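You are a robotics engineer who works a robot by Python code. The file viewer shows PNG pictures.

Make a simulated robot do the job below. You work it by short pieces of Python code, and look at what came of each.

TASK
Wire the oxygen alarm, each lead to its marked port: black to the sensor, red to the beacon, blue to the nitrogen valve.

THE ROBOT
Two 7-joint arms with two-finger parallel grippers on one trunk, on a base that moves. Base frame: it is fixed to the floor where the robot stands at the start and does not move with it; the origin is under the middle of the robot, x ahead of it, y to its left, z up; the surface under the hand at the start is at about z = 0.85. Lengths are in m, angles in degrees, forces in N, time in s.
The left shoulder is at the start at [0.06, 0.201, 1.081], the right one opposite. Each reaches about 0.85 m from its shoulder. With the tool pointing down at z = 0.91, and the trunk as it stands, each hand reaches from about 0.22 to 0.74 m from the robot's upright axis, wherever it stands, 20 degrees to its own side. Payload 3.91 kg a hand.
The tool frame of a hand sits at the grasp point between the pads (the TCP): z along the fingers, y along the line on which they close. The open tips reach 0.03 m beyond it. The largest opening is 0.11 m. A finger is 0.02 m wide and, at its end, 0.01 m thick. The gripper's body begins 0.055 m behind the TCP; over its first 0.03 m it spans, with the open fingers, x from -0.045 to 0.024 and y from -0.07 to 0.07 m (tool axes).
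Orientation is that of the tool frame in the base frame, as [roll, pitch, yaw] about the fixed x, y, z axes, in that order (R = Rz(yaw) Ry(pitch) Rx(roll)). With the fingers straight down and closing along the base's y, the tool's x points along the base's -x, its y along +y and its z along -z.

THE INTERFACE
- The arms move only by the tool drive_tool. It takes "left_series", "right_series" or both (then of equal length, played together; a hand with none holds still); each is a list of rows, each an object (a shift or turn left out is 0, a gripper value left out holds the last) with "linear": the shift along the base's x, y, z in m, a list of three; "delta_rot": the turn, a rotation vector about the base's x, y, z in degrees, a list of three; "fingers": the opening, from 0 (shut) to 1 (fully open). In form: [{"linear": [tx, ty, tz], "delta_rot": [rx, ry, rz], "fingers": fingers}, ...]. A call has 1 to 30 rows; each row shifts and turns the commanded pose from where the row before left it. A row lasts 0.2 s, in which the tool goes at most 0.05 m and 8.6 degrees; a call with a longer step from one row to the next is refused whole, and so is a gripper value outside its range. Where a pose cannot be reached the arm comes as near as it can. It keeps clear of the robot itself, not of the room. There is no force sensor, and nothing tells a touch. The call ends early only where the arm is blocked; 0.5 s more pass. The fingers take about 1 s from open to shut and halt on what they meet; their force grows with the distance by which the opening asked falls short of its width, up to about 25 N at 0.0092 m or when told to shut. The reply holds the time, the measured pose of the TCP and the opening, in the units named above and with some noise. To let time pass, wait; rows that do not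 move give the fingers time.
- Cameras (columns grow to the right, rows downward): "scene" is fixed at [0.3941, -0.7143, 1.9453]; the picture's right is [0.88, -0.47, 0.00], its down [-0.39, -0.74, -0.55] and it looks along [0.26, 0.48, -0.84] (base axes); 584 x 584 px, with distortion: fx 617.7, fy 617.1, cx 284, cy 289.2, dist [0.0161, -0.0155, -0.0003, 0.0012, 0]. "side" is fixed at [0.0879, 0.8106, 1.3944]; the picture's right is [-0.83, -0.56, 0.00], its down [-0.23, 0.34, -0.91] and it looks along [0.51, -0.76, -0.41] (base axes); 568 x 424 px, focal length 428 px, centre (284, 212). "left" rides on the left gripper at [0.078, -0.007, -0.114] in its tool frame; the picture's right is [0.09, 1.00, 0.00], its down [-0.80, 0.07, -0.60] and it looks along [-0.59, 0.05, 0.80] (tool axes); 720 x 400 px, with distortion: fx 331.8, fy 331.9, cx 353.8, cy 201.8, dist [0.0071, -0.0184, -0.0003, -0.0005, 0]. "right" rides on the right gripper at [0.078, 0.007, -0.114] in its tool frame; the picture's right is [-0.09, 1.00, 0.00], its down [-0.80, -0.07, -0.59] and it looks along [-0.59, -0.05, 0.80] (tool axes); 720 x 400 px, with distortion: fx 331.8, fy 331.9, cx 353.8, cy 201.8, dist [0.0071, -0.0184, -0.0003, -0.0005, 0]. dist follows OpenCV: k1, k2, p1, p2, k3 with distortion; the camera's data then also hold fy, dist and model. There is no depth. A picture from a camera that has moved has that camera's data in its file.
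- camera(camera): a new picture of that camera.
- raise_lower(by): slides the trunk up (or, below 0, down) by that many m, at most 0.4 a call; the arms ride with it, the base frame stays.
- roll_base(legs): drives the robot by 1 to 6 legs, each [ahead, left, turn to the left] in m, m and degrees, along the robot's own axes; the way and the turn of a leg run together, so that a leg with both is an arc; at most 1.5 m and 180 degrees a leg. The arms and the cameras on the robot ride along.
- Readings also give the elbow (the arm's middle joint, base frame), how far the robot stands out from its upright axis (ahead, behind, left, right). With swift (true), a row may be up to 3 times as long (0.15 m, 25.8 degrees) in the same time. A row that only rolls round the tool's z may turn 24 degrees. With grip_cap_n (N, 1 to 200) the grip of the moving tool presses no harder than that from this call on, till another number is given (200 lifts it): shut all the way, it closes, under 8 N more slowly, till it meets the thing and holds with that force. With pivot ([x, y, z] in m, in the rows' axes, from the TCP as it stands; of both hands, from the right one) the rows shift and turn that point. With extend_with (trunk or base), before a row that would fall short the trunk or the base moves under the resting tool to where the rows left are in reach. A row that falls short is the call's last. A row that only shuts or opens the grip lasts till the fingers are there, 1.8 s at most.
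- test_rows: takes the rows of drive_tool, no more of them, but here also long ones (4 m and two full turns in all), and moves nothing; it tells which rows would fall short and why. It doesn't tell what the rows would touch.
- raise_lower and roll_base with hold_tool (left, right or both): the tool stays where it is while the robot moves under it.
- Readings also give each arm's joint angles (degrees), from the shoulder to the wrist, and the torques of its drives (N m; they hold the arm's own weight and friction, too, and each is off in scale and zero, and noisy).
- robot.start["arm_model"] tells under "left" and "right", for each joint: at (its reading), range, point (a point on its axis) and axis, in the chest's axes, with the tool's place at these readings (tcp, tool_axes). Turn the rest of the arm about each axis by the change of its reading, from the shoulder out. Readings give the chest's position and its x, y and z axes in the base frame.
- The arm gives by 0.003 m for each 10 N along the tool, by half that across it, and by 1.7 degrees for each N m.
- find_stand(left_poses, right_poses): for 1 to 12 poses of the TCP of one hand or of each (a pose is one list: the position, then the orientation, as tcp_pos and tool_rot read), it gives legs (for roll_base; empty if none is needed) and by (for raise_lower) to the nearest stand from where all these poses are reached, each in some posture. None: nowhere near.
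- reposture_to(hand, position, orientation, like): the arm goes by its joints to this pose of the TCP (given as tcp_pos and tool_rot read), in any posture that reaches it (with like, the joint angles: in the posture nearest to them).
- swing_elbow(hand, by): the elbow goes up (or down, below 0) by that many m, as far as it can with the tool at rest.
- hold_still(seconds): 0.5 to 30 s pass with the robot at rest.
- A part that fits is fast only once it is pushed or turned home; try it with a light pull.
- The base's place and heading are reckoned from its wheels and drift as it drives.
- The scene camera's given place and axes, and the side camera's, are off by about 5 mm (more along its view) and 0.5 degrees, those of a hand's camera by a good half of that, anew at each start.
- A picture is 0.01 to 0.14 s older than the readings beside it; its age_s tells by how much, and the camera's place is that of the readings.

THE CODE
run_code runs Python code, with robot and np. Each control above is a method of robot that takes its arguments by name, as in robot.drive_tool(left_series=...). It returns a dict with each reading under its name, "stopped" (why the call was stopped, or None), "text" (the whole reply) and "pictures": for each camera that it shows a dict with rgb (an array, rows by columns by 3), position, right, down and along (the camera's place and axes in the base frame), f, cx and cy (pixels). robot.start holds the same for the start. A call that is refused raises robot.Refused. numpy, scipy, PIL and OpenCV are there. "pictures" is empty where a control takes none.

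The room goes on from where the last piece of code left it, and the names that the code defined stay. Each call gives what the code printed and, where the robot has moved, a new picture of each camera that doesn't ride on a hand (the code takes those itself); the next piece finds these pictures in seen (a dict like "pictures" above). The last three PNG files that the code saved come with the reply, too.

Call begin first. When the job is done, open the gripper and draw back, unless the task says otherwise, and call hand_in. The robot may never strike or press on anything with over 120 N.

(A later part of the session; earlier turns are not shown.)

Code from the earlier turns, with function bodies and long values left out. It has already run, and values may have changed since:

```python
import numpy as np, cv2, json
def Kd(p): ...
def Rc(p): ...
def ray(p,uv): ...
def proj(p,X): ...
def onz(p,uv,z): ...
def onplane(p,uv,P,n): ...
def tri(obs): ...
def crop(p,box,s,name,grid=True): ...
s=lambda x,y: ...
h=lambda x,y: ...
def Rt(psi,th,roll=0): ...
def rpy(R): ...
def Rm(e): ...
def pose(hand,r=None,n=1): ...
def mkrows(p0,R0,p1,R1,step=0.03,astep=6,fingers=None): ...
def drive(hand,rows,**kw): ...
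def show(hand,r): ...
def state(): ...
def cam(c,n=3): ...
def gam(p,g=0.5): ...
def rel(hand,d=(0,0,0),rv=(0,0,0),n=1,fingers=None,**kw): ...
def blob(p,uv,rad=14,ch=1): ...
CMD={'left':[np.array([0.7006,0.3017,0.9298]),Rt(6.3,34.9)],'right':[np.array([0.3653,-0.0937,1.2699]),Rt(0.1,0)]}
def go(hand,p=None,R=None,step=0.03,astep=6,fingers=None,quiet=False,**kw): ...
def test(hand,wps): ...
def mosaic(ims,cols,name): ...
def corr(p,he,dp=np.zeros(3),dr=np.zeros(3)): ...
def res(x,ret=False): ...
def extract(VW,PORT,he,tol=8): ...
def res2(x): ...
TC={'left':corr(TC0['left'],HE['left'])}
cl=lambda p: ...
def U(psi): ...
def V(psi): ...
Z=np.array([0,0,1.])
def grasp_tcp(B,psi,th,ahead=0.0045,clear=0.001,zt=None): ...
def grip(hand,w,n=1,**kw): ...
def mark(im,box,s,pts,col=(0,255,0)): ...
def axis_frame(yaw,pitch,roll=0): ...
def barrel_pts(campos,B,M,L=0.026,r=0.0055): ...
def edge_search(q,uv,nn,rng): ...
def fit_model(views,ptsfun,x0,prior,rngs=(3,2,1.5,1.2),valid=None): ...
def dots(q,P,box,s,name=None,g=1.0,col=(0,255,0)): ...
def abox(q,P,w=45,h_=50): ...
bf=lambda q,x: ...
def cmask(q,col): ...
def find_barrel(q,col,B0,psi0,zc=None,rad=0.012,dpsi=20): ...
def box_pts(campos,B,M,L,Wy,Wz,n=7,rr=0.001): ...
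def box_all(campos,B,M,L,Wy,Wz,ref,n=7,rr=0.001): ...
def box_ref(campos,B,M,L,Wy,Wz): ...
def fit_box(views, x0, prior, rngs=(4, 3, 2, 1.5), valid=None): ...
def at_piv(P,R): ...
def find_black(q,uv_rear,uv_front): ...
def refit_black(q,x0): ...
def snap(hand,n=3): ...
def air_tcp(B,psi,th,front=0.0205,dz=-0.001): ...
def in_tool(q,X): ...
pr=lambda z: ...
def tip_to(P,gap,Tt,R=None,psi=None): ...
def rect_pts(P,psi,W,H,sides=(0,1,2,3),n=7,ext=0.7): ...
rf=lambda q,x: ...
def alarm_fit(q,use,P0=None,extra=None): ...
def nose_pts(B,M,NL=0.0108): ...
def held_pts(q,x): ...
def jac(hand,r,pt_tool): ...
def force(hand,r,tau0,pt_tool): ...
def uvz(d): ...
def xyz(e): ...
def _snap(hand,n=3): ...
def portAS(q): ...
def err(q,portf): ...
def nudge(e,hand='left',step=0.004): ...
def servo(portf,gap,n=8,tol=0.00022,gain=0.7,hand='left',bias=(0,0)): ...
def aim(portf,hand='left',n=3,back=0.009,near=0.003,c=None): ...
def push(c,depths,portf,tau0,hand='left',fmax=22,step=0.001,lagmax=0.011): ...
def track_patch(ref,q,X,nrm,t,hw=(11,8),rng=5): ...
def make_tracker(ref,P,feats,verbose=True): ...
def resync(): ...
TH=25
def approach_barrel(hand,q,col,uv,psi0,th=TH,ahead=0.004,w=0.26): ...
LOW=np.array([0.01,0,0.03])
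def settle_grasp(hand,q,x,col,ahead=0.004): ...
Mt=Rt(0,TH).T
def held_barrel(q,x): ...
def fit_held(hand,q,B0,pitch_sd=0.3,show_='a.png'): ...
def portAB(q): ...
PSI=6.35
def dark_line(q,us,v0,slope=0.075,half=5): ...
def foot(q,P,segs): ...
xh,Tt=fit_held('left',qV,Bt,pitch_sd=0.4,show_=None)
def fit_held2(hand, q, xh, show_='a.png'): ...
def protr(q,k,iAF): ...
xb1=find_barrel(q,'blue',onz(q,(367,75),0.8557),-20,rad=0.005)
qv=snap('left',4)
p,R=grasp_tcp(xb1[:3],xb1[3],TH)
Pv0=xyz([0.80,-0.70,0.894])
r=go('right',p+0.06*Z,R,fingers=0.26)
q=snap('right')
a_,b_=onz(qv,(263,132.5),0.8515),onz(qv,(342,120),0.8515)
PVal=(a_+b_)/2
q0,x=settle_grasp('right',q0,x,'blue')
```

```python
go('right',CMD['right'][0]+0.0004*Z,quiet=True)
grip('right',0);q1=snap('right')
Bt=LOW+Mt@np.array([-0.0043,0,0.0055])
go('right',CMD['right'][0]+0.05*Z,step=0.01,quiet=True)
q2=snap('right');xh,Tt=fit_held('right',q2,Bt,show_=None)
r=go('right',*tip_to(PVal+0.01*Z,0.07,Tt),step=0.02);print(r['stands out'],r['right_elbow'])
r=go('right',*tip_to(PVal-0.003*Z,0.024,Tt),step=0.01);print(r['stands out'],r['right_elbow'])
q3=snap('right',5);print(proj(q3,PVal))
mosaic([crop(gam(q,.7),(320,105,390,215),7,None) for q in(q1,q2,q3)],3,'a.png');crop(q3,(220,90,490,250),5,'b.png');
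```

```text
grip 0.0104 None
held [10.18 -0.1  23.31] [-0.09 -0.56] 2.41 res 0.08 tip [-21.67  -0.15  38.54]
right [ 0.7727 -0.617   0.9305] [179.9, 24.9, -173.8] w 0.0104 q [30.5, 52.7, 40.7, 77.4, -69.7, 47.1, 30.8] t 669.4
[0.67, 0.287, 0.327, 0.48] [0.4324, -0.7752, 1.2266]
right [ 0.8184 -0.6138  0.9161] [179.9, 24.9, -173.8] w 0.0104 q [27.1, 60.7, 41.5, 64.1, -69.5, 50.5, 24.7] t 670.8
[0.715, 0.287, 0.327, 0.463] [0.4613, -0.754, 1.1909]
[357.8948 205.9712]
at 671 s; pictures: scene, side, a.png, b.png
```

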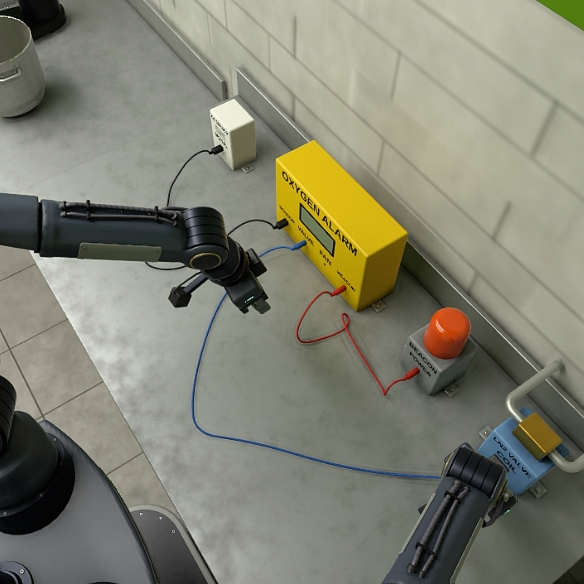

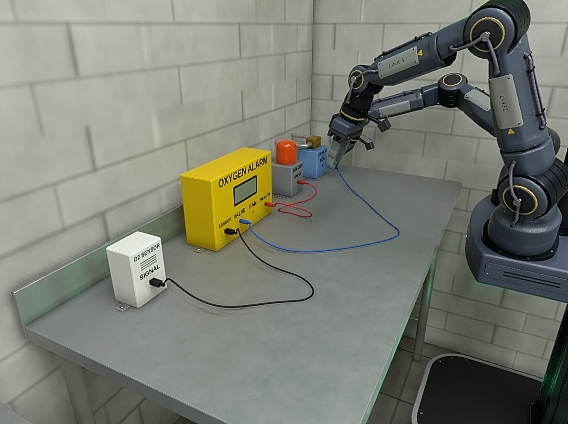

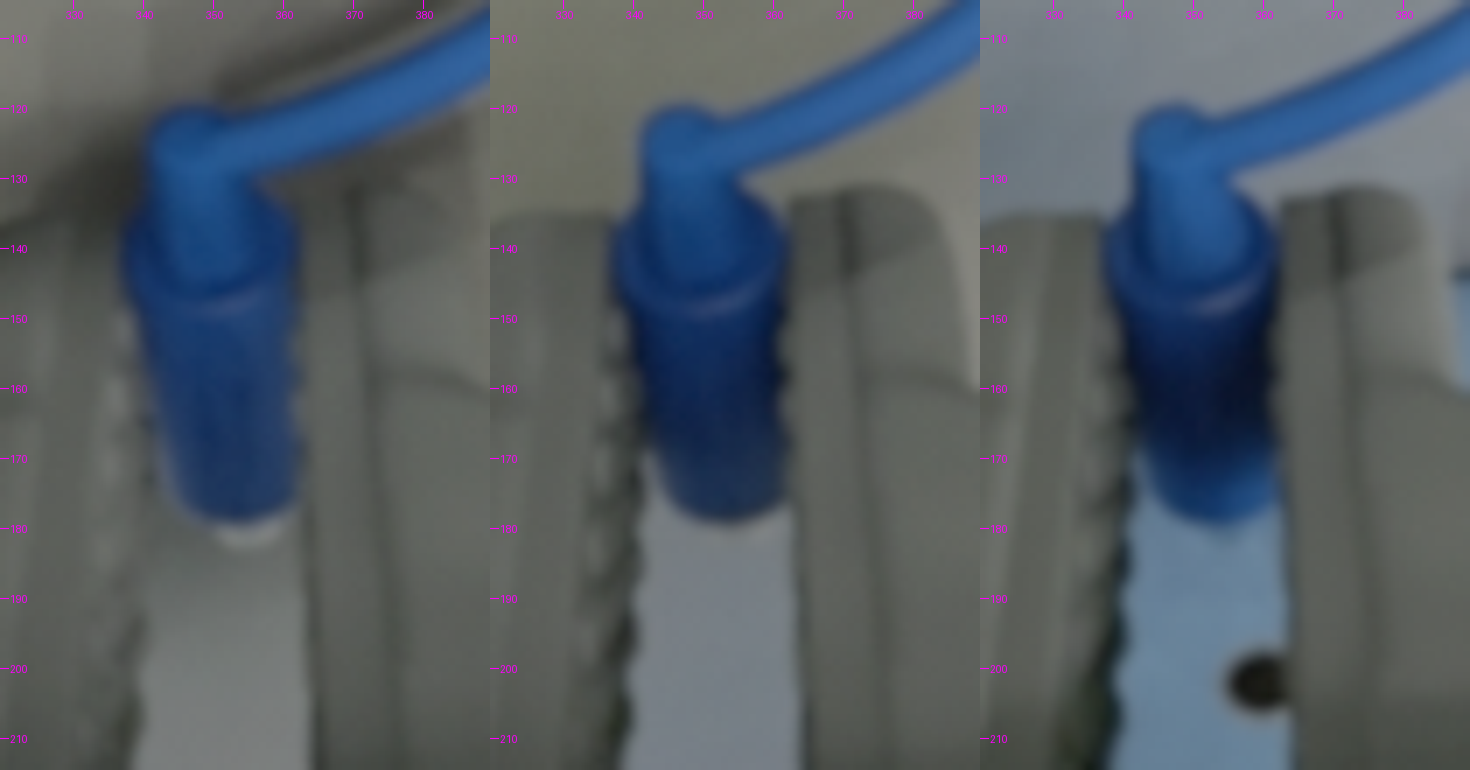

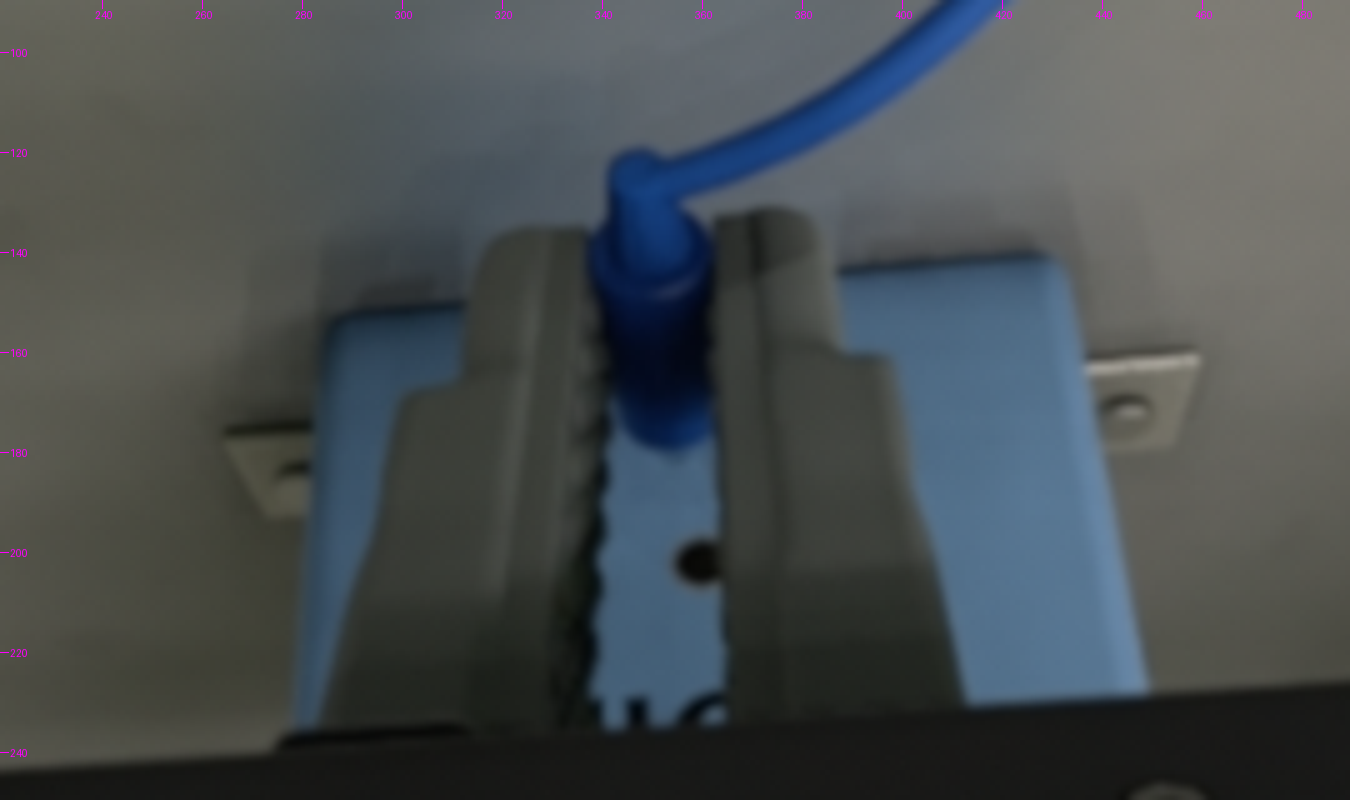

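```python
c0=CMD['right'][0].copy();vs=[]
for d in(0.004,0.058,-0.050,0.072,-0.056):
    r=go('right',c0+d*V(PSI),step=0.02,quiet=True);vs.append(snap('right',4));print(r['stands out'][3],end=' ')
go('right',c0+0.004*V(PSI),step=0.02,quiet=True);qB=snap('right',6);vs.append(qB)
P0=onplane(qB,blob(qB,(353.5,202.5),7,2)[:2],PVal-0.003*U(PSI),U(PSI))
bs=[blob(q,proj(q,P0),8,2) for q in vs];print(bs)
PB,e=tri([(q,b[:2]) for q,b in zip(vs,bs)]);print(PB,e,uvz(PB))
mosaic([mark(crop(q,abox(q,PB,25,25),5,None),abox(q,PB,25,25),5,proj(q,PB)) for q in vs],6,'a.png');crop(qB,(220,90,490,250),5,'b.png');
```

```text
0.461 0.438 0.484 0.43 0.484 [array([352.8853, 204.1364,  78.8636]), array([262.853 , 208.0083,  75.9091]), array([444.8406, 199.3879,  83.3956]), array([241.5156, 209.2173,  76.3712]), array([454.8765, 193.6395,  83.0909]), array([353.7705, 200.3668,  76.5424])]
[ 0.8748 -0.6058  0.8934] [0.94, 0.45, 0.29, 0.02, 0.36, 0.45] [ 0.8024 -0.6988  0.8934]
at 683 s; pictures: scene, side, a.png, b.png
```

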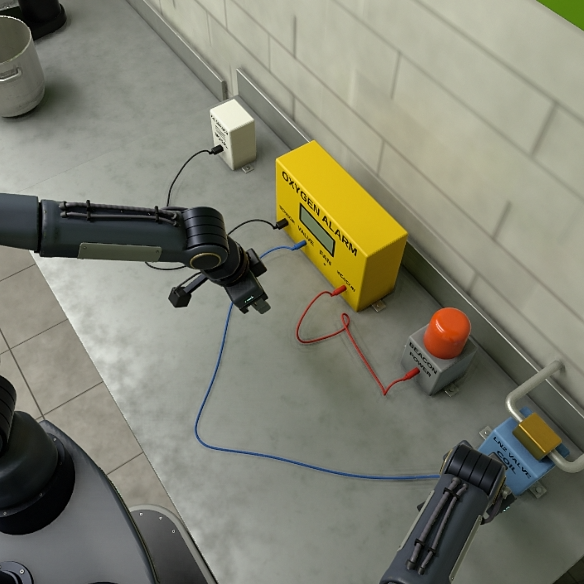

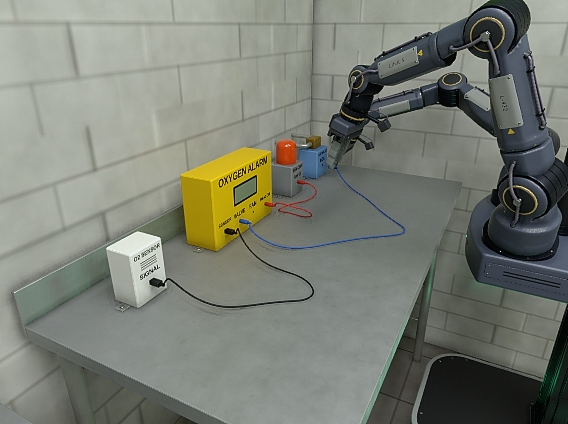

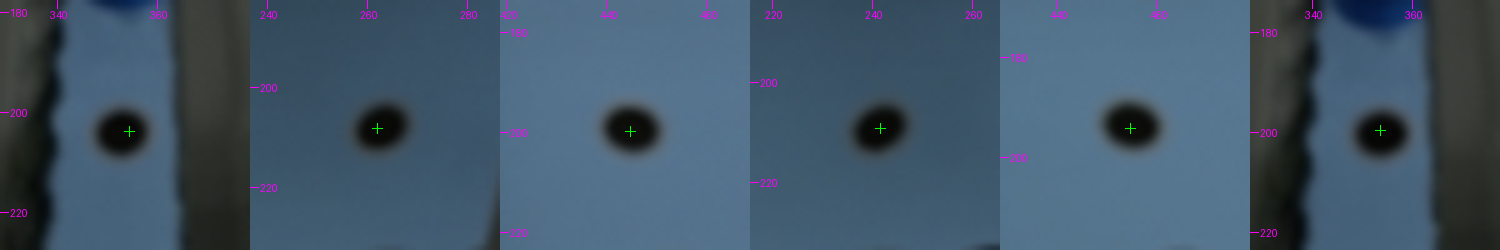

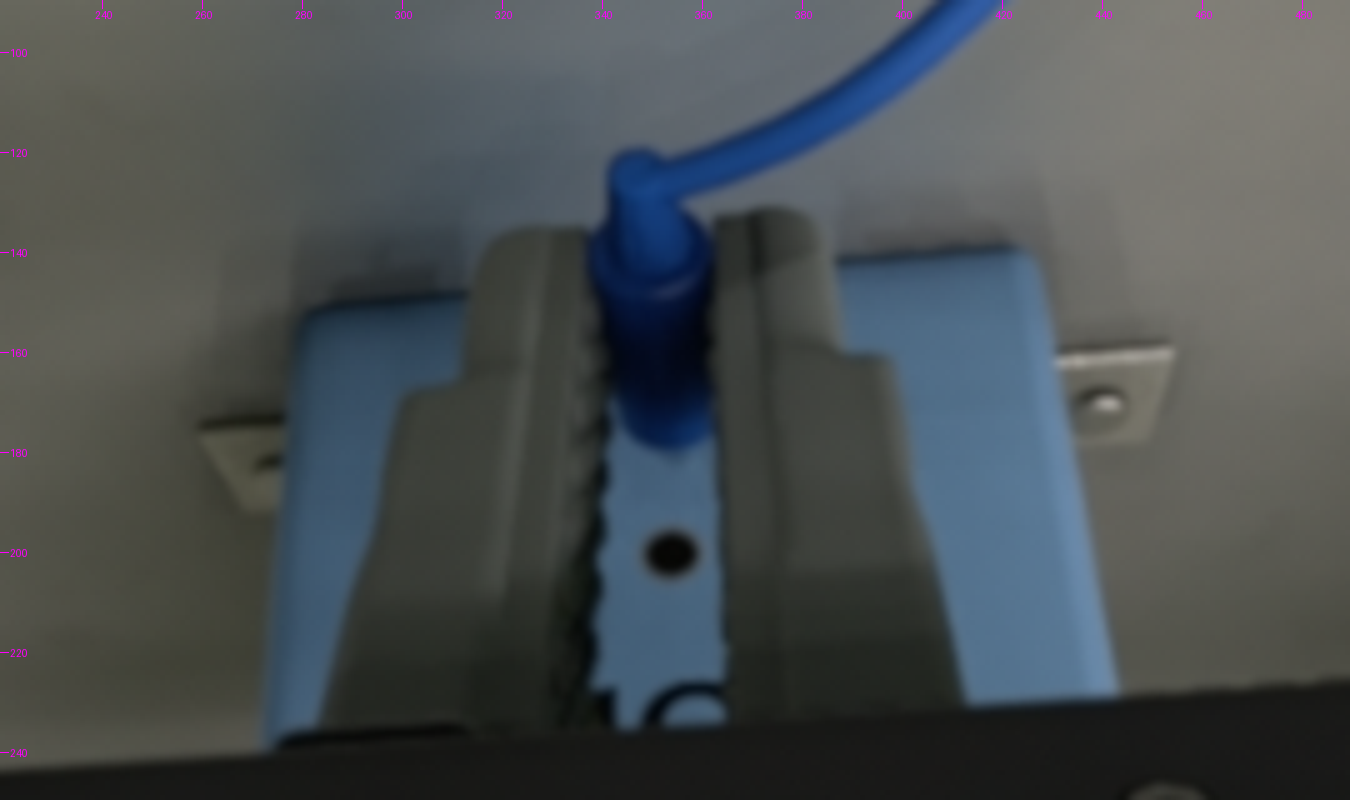

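```python
PB=onplane(qB,bs[-1][:2],PB,U(PSI))
pts=np.concatenate([dark_line(qB,np.arange(a,b,3),(a,v),slope=-0.085) for a,b,v in[(286,311,150.5),(390,420,141.5)]]);W=np.array([onplane(qB,u,PB,U(PSI)) for u in pts]);Wz=np.array([uvz(onz(qB,u,W[:,2].mean())) for u in pts]);print('foot',PB[2]-W[:,2].mean(),-np.degrees(np.polyfit(Wz[:,1],Wz[:,0],1)[0]))
xh,Tt=fit_held('right',qB,xh[:3],pitch_sd=0.3,show_=None)
feats=[(onz(qB,(264,178),0.852),Z,(8,8)),(onz(qB,(448,164),0.852),Z,(9,9)),(onplane(qB,(286,153),PB,U(PSI)),U(PSI),(10,7)),(onplane(qB,(420,142),PB,U(PSI)),U(PSI),(10,7))]
portC=make_tracker(qB,PB,feats,False)
q=snap('right',2);c=uvz(CMD['right'][0])+err(q,portC)
side=np.array([0,0.009,0])
go('right',xyz(c+side-[0.008,0,0]),step=0.004,quiet=True);go('right',xyz(c+side-[0.004,0,0]),step=0.001,quiet=True)
tau0=np.mean([state()['right_joint torques'] for _ in range(2)],0)
for d in np.arange(-0.003,0.0045,0.001):
    q=push(c+side,[d],portC,tau0,hand='right')
    if force('right',q['r'],tau0,Tt)[0]>3:break
e_touch=err(q,portC)
go('right',xyz(c+side-[0.008,0,0]),step=0.002,quiet=True)
q=snap('right');fit_held2('right',q,xh);
```

```text
foot 0.041132976214549366 0.2621437049467317
held [10.2  -0.01 23.44] [ 0.14 -0.12] 2.41 res 0.05 tip [-21.76   0.08  38.42]
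cmd -3.0 depth -3.65 lat [-7.11  1.28] F [-0.   0.   0.2] rot [ 0.1 -0.  -0.1]
cmd -2.0 depth -3.34 lat [-7.26  1.45] F [ 0.1  0.1 -0. ] rot [ 0.1 -0.  -0.1]
cmd -1.0 depth -1.57 lat [-7.89  0.71] F [-0.2  0.   0.2] rot [ 0.1  0.1 -0.2]
cmd 0.0 depth -0.73 lat [-7.77  1.  ] F [ 2.7  0.2 -0.8] rot [ 0.1  0.1 -0.1]
cmd 1.0 depth -0.70 lat [-7.78  1.05] F [ 3.   0.2 -0.9] rot [ 0.1  0.1 -0.1]
slip [-0.04 -0.05 -0.04] yaw,pitch [ 0.   -0.23] tip moved [-0.04 -0.12 -0.1 ] 0.04
at 694 s; pictures: scene, side, a.png
```

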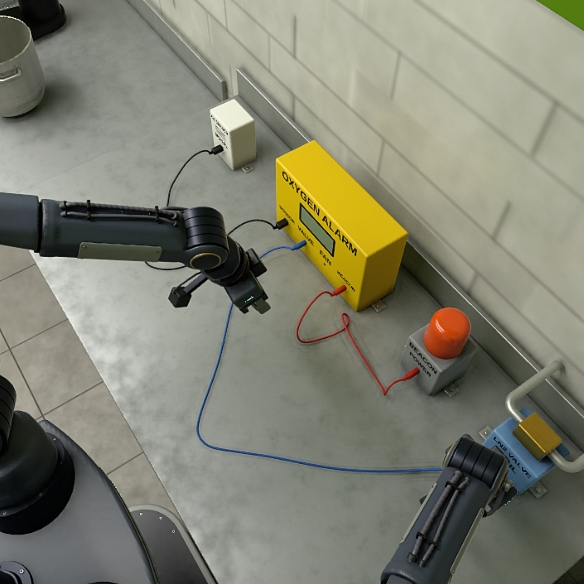

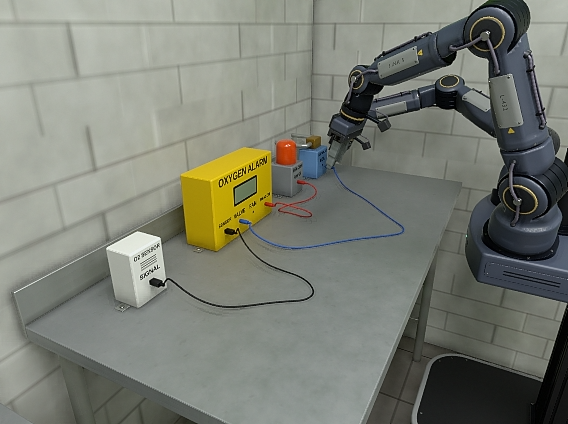

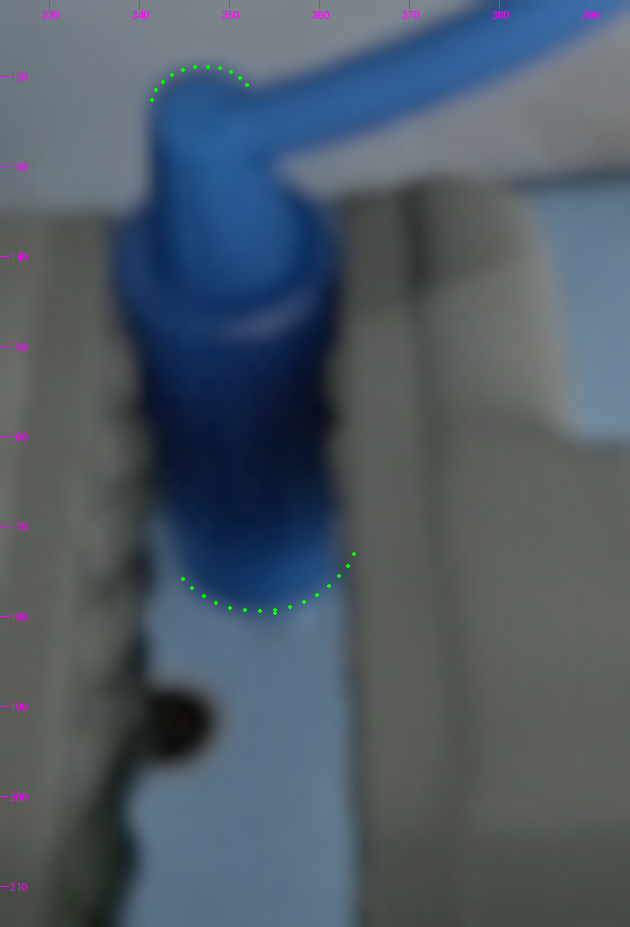

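```python
v_=Tt-TC['right']['position'];v_=v_/(Mt.T@v_)[0];Tt=Tt+0.0005*v_
c,q=aim(portC,hand='right',n=4,c=c+[-0.001,0.001,0.0012])
c=c+[0,0,0.0002]
a=crop(gam(q,.7),(320,110,385,210),8,None)
tau0=np.mean([state()['right_joint torques'] for _ in range(2)],0)
for d in(0.001,0.0025,0.004):
    q=push(c,[d],portC,tau0,hand='right');xo,T_=fit_held2('right',q,xh,None)
    if abs(xo[4])>2.5 or force('right',q['r'],tau0,Tt)[0]>5.5:break
mosaic([a,crop(gam(q,.7),(320,110,385,210),8,None)],2,'a.png')
```

```text
e [ 4.54 -0.51  0.43] [ 764.98 -698.52  920.67]
  e [ 3.06  0.86 -0.74] [ 765.04 -697.65  919.93]
  e [ 1.99 -1.4  -0.46] [ 764.   -699.48  919.83]
  e [ 2.16 -0.25  1.11] [ 763.84 -698.8   921.25]
cmd 1.0 depth -0.08 lat [-0.44  0.97] F [ 1.8  2.3 -0. ] rot [-0.   0.1 -0.3]
slip [-0.45  0.17 -0.29] yaw,pitch [0.47 2.73] tip moved [-0.99  0.35  1.38] 0.12
at 706 s; pictures: scene, side, a.png
```

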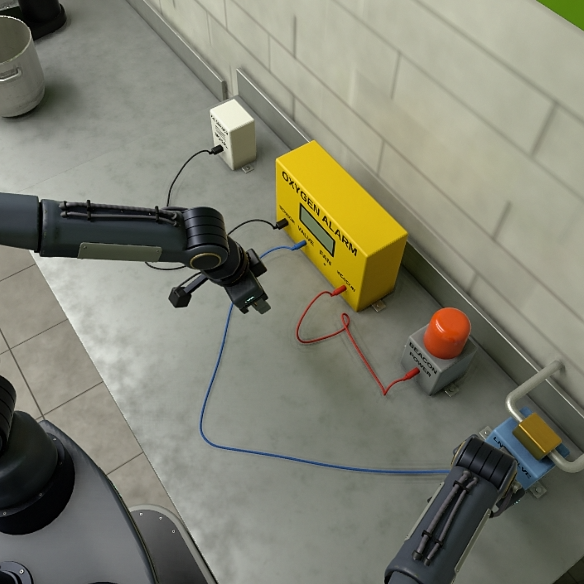

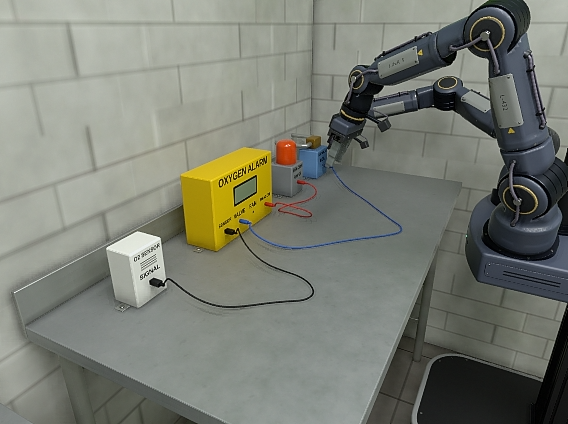

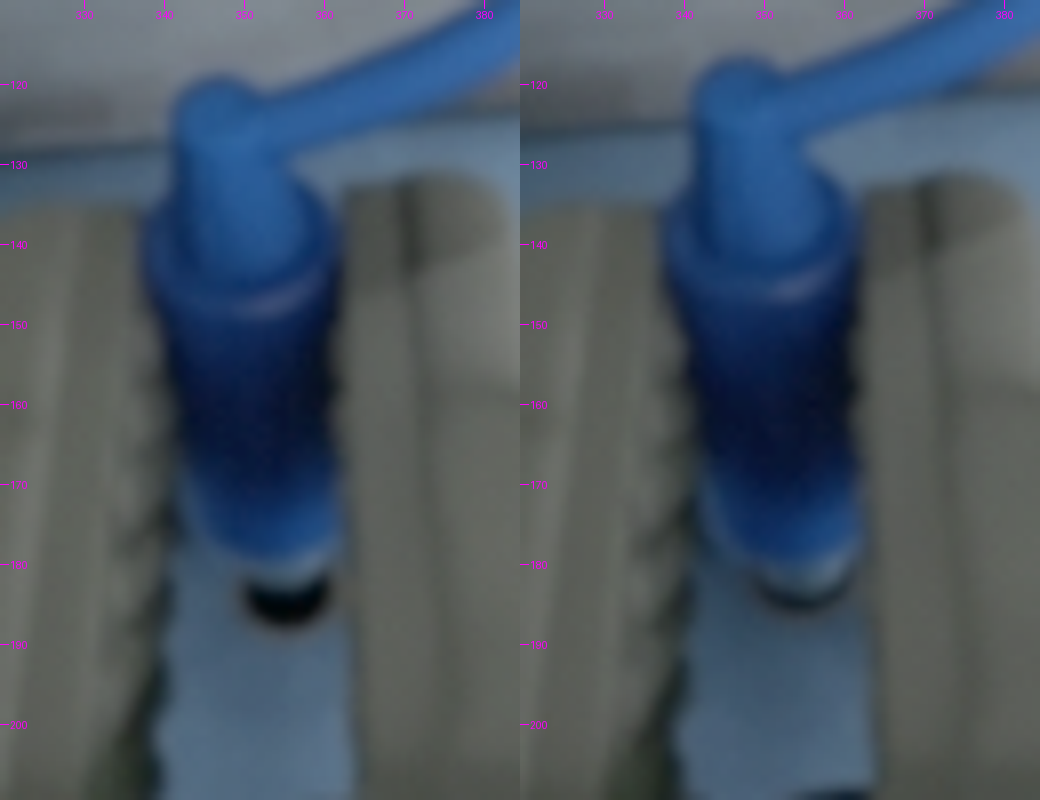

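```python
c=c+[0,-0.0004,0.0011]
for d in(0.002,0.004,0.0055,0.007,0.0085):
    q=push(c,[d],portC,tau0,hand='right');xo,T_=fit_held2('right',q,xh)
    if abs(xo[4])>5.5 or force('right',q['r'],tau0,Tt)[0]>12:break
```

```text
cmd 2.0 depth 1.59 lat [-0.27  0.91] F [5.2 1.2 0.5] rot [ 0.1  0.3 -0.1]
slip [ 0.04 -0.02  0.05] yaw,pitch [-0.04  5.89] tip moved [-0.61 -0.09  3.23] 0.06
at 708 s; pictures: scene, side, a.png
```

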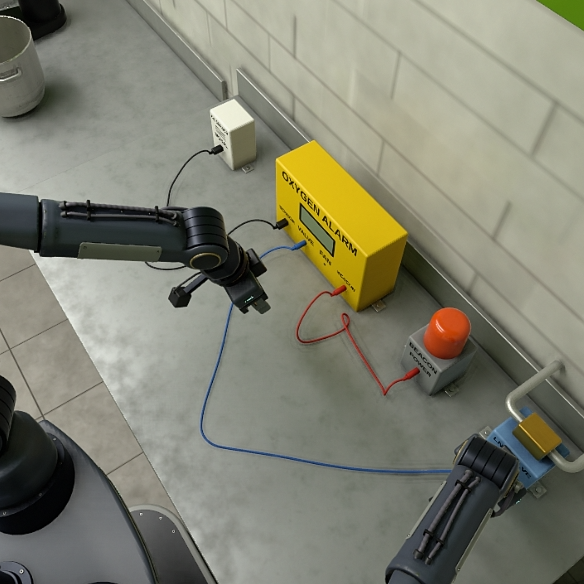

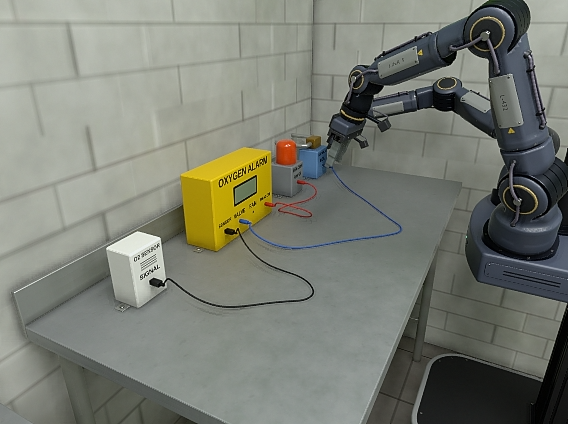

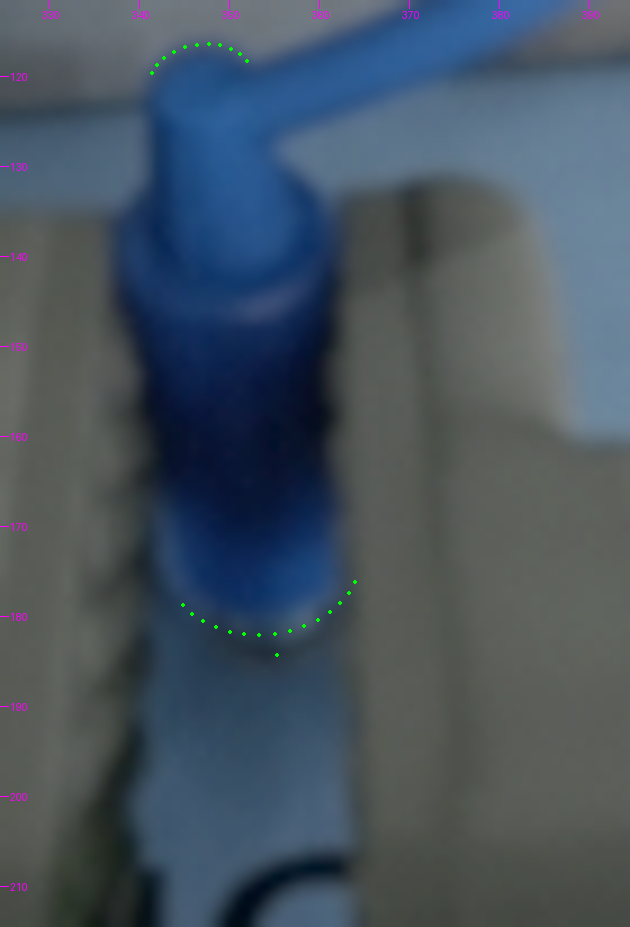

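```python
def tail_v(q):
    a=q['rgb'].astype(float);m=(a[...,2]-a[...,0])[:,345:350].mean(1)[108:128];th=(m[:3].mean()+m[-4:].mean())/2;k=np.argmax(m>th);return 108+k-1+(th-m[k-1])/(m[k]-m[k-1])
print('tail at start',tail_v(qB),'now',tail_v(q))
c=c+[0,0,0.0010]
for d in(0.003,0.0045,0.006,0.0075,0.009,0.0105):
    q=push(c,[d],portC,tau0,hand='right');tv=tail_v(q);print('   tail',round(tv,2))
    if abs(tv-tail_v(qB))>4.5 or force('right',q['r'],tau0,Tt)[0]>13:break
crop(gam(q,.7),(320,105,385,210),8,'a.png');
```

```text
tail at start 120.02907986111111 now 117.56788389513109
cmd 3.0 depth 1.78 lat [-0.33  0.48] F [5.8 1.7 1.9] rot [ 0.1  0.5 -0.1]
   tail 118.17
cmd 4.5 depth 3.20 lat [-0.33  0.11] F [8.2 1.4 1.5] rot [ 0.   0.6 -0.1]
   tail 118.91
cmd 6.0 depth 3.28 lat [-0.34  0.05] F [9.2 1.5 1.4] rot [ 0.   0.7 -0.1]
   tail 119.06
cmd 7.5 depth 3.83 lat [-0.37  0.  ] F [12.3  1.8  0.5] rot [-0.   0.8 -0.2]
   tail 119.04
cmd 9.0 depth 5.03 lat [-0.4  -0.02] F [17.2  1.2 -2.3] rot [-0.   0.9 -0.1]
   tail 118.72
at 713 s; pictures: scene, side, a.png
```

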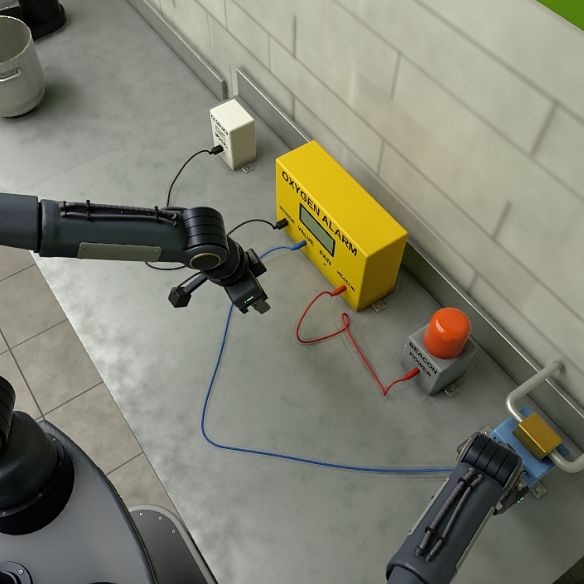

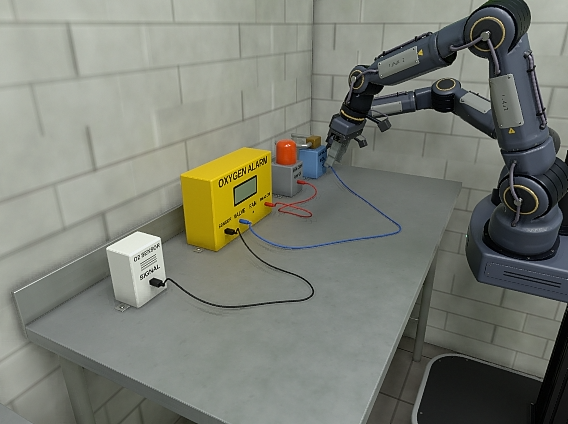

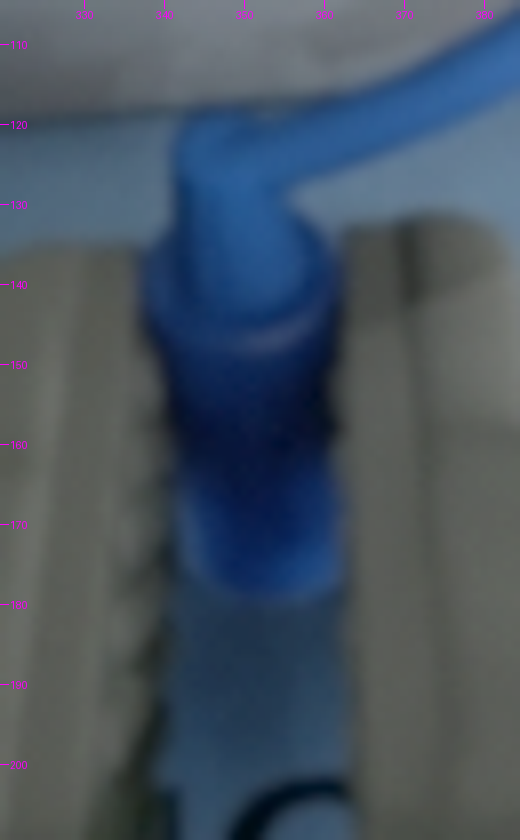

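```python
for d in(0.010,0.011,0.012,0.013,0.014,0.015,0.016):
    q=push(c,[d],portC,tau0,hand='right');tv=tail_v(q);Fx=force('right',q['r'],tau0,Tt)[0];dep=-err(q,portC)[0];print('   tail',round(tv,2))
    if abs(tv-tail_v(qB))>4.5 or Fx>24 or (dep>0.0085 and Fx>17):break
crop(gam(q,.7),(320,105,385,210),8,'a.png');
```

```text
cmd 10.0 depth 5.01 lat [-0.41 -0.04] F [17.5  1.3 -2.5] rot [-0.   0.9 -0.1]
   tail 118.67
cmd 11.0 depth 7.00 lat [-0.23  0.03] F [12.8  2.2 -1.1] rot [ 0.   0.7 -0.1]
   tail 118.15
cmd 12.0 depth 8.20 lat [-0.36  0.04] F [13.3  1.3  0.1] rot [-0.   0.9 -0.1]
   tail 117.92
cmd 13.0 depth 8.82 lat [-0.27 -0.05] F [13.9  2.  -1.3] rot [-0.   0.8 -0.2]
   tail 117.89
cmd 14.0 depth 9.01 lat [-0.25 -0.16] F [17.8  1.7 -0.4] rot [-0.   1.1 -0.1]
   tail 118.06
at 718 s; pictures: scene, side, a.png
```

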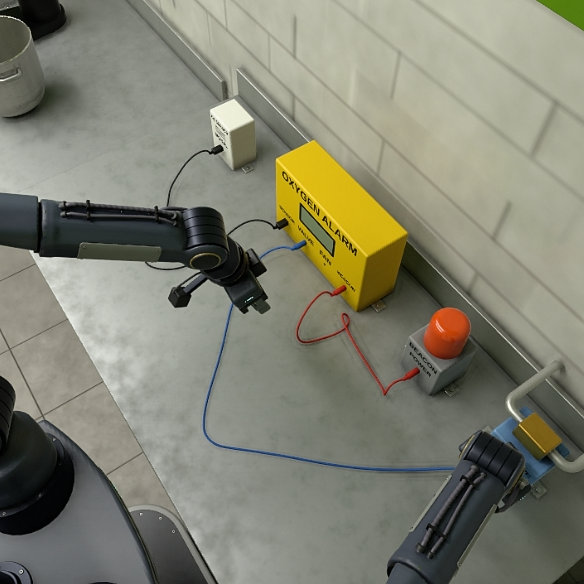

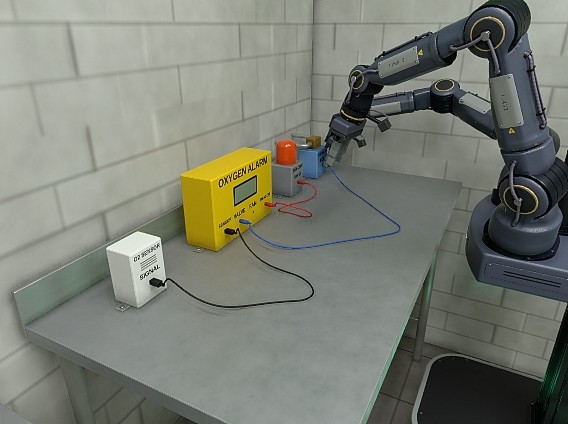

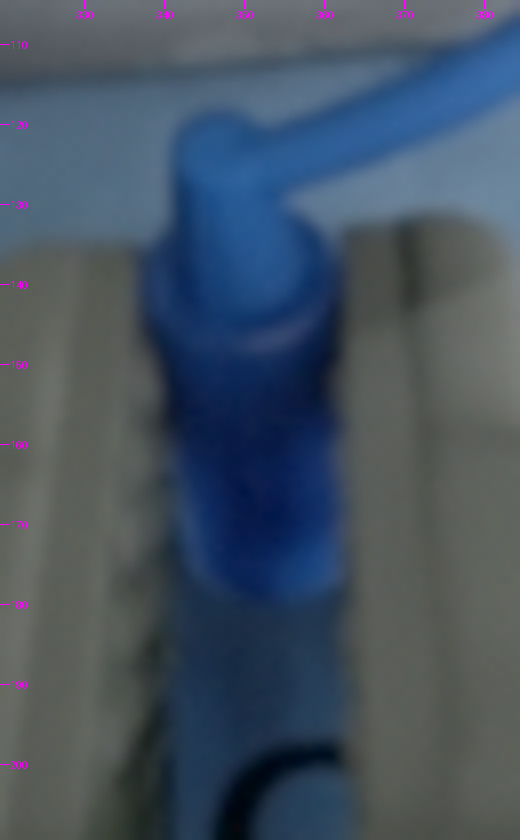

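```python
q=push(c,[0.015,0.016],portC,tau0,hand='right',fmax=22)
for d in [0.011,0.009,0.008,0.007,0.006]:
    q=push(c,[d],portC,tau0,hand='right')
    if force('right',q['r'],tau0,Tt)[0]<-3:break
q=push(c,[0.012,0.015,0.0098],portC,tau0,hand='right')
grip('right',0.03)
p,R=CMD['right']
go('right',p+0.035*Z-0.010*U(PSI),step=0.006,quiet=True)
q=snap('right',4);crop(gam(q,.7),(290,50,420,190),6,'a.png')
r=go('right',p+0.08*Z-0.06*U(PSI),step=0.015);print(r['stands out'])
q=snap('right',4);crop(gam(q,.8),(160,20,720,250),3,'b.png');
```

```text
cmd 15.0 depth 9.03 lat [-0.24 -0.16] F [21.1  2.9 -2.1] rot [-0.1  1.2 -0.1]
cmd 16.0 depth 9.07 lat [-0.23 -0.13] F [24.3  2.7 -2.9] rot [-0.1  1.2 -0. ]
cmd 11.0 depth 9.02 lat [-0.21 -0.45] F [6.2 2.1 1.9] rot [-0.   0.5 -0.1]
cmd 9.0 depth 9.20 lat [-0.27 -0.58] F [-1.8  1.6  3.1] rot [-0.   0.1 -0.1]
cmd 8.0 depth 9.14 lat [-0.19 -0.63] F [-4.7  0.7  3.6] rot [ 0.2  0.  -0.1]
cmd 12.0 depth 9.19 lat [-0.16 -0.56] F [7.7 0.5 0.7] rot [0.1 0.5 0. ]
cmd 15.0 depth 9.34 lat [-0.18 -0.2 ] F [22.4  1.7 -1.3] rot [-0.   1.2 -0. ]
grip 0.0299 None
right [ 0.7921 -0.6152  1.0009] [-179.9, 25.0, -173.5] w 0.0302 q [28.2, 50.7, 46.1, 69.2, -65.3, 57.1, 24.4] t 731.2
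[0.689, 0.287, 0.327, 0.47]
at 732 s; pictures: scene, side, a.png, b.png
```

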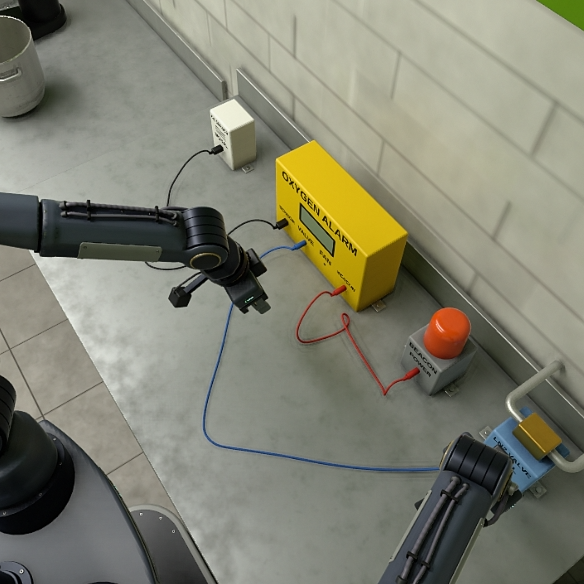

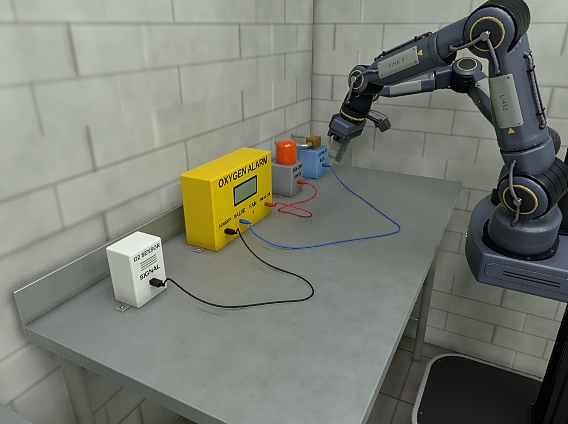

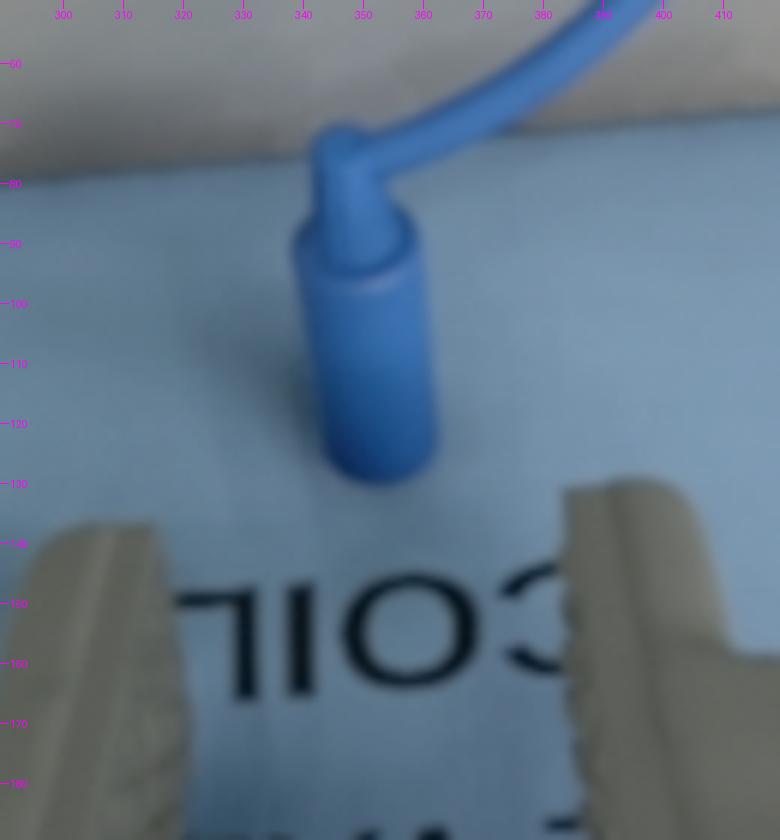

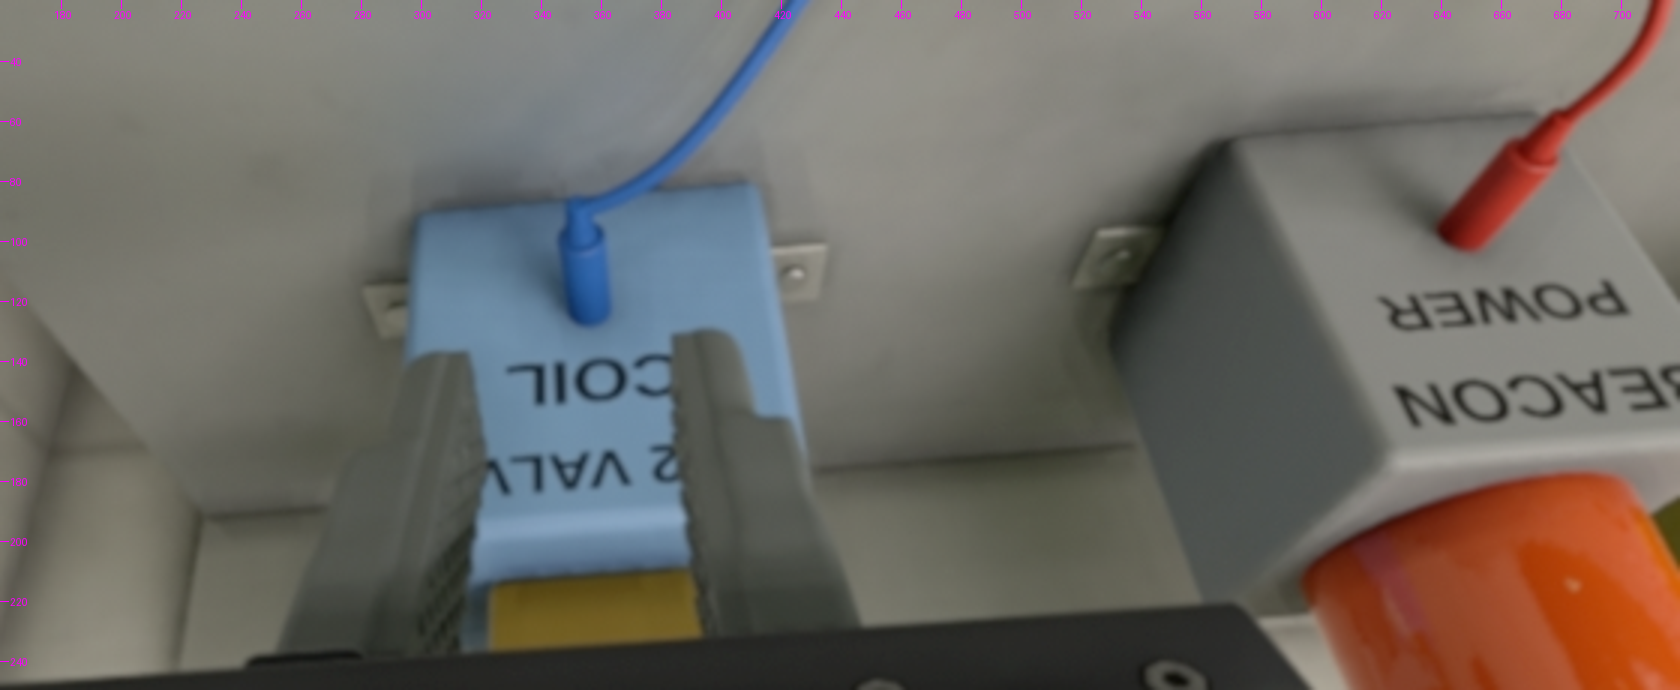

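```python
r=go('right',[0.72,-0.55,1.08],Rt(PSI,22));print(r['stands out'])
r=go('right',[0.58,-0.52,1.16],Rt(PSI,10),fingers=1.0);print(r['stands out'])
robot.hold_still(seconds=10)
go('left',[0.64,0.12,1.0],Rt(25,35),quiet=True)
q=snap('left',4);crop(q,(0,20,720,250),2,'a.png')
go('left',[0.66,-0.10,1.0],Rt(PSI,35),quiet=True,fingers=1.0)
q=snap('left',4);crop(q,(0,20,720,250),2,'b.png')
r=go('left',[0.52,-0.15,1.16],Rt(PSI,10));print(r['stands out'])
r=robot.hold_still(seconds=3)
Sx=cam('scene',4);crop(Sx,(130,80,584,520),3,'c.png',grid=False);
```

```text
right [ 0.7207 -0.548   1.0792] [-179.6, 22.1, -173.5] w 0.0302 q [22.5, 39.2, 49.4, 79.2, -60.0, 66.5, 34.3] t 733.1
[0.623, 0.287, 0.327, 0.45]
right [ 0.5803 -0.519   1.1615] [-179.9, 9.9, -173.8] w 0.1093 q [22.0, 23.0, 57.0, 88.5, -41.7, 83.5, 38.2] t 734.8
[0.55, 0.287, 0.327, 0.436]
left [ 0.5218 -0.1459  1.1591] [179.8, 10.1, -173.5] w 0.1098 q [-27.1, 10.0, -15.7, 92.6, -20.0, 72.4, 15.4] t 754.2
[0.5, 0.287, 0.357, 0.436]
at 757 s; pictures: scene, side, a.png, b.png, c.png
```

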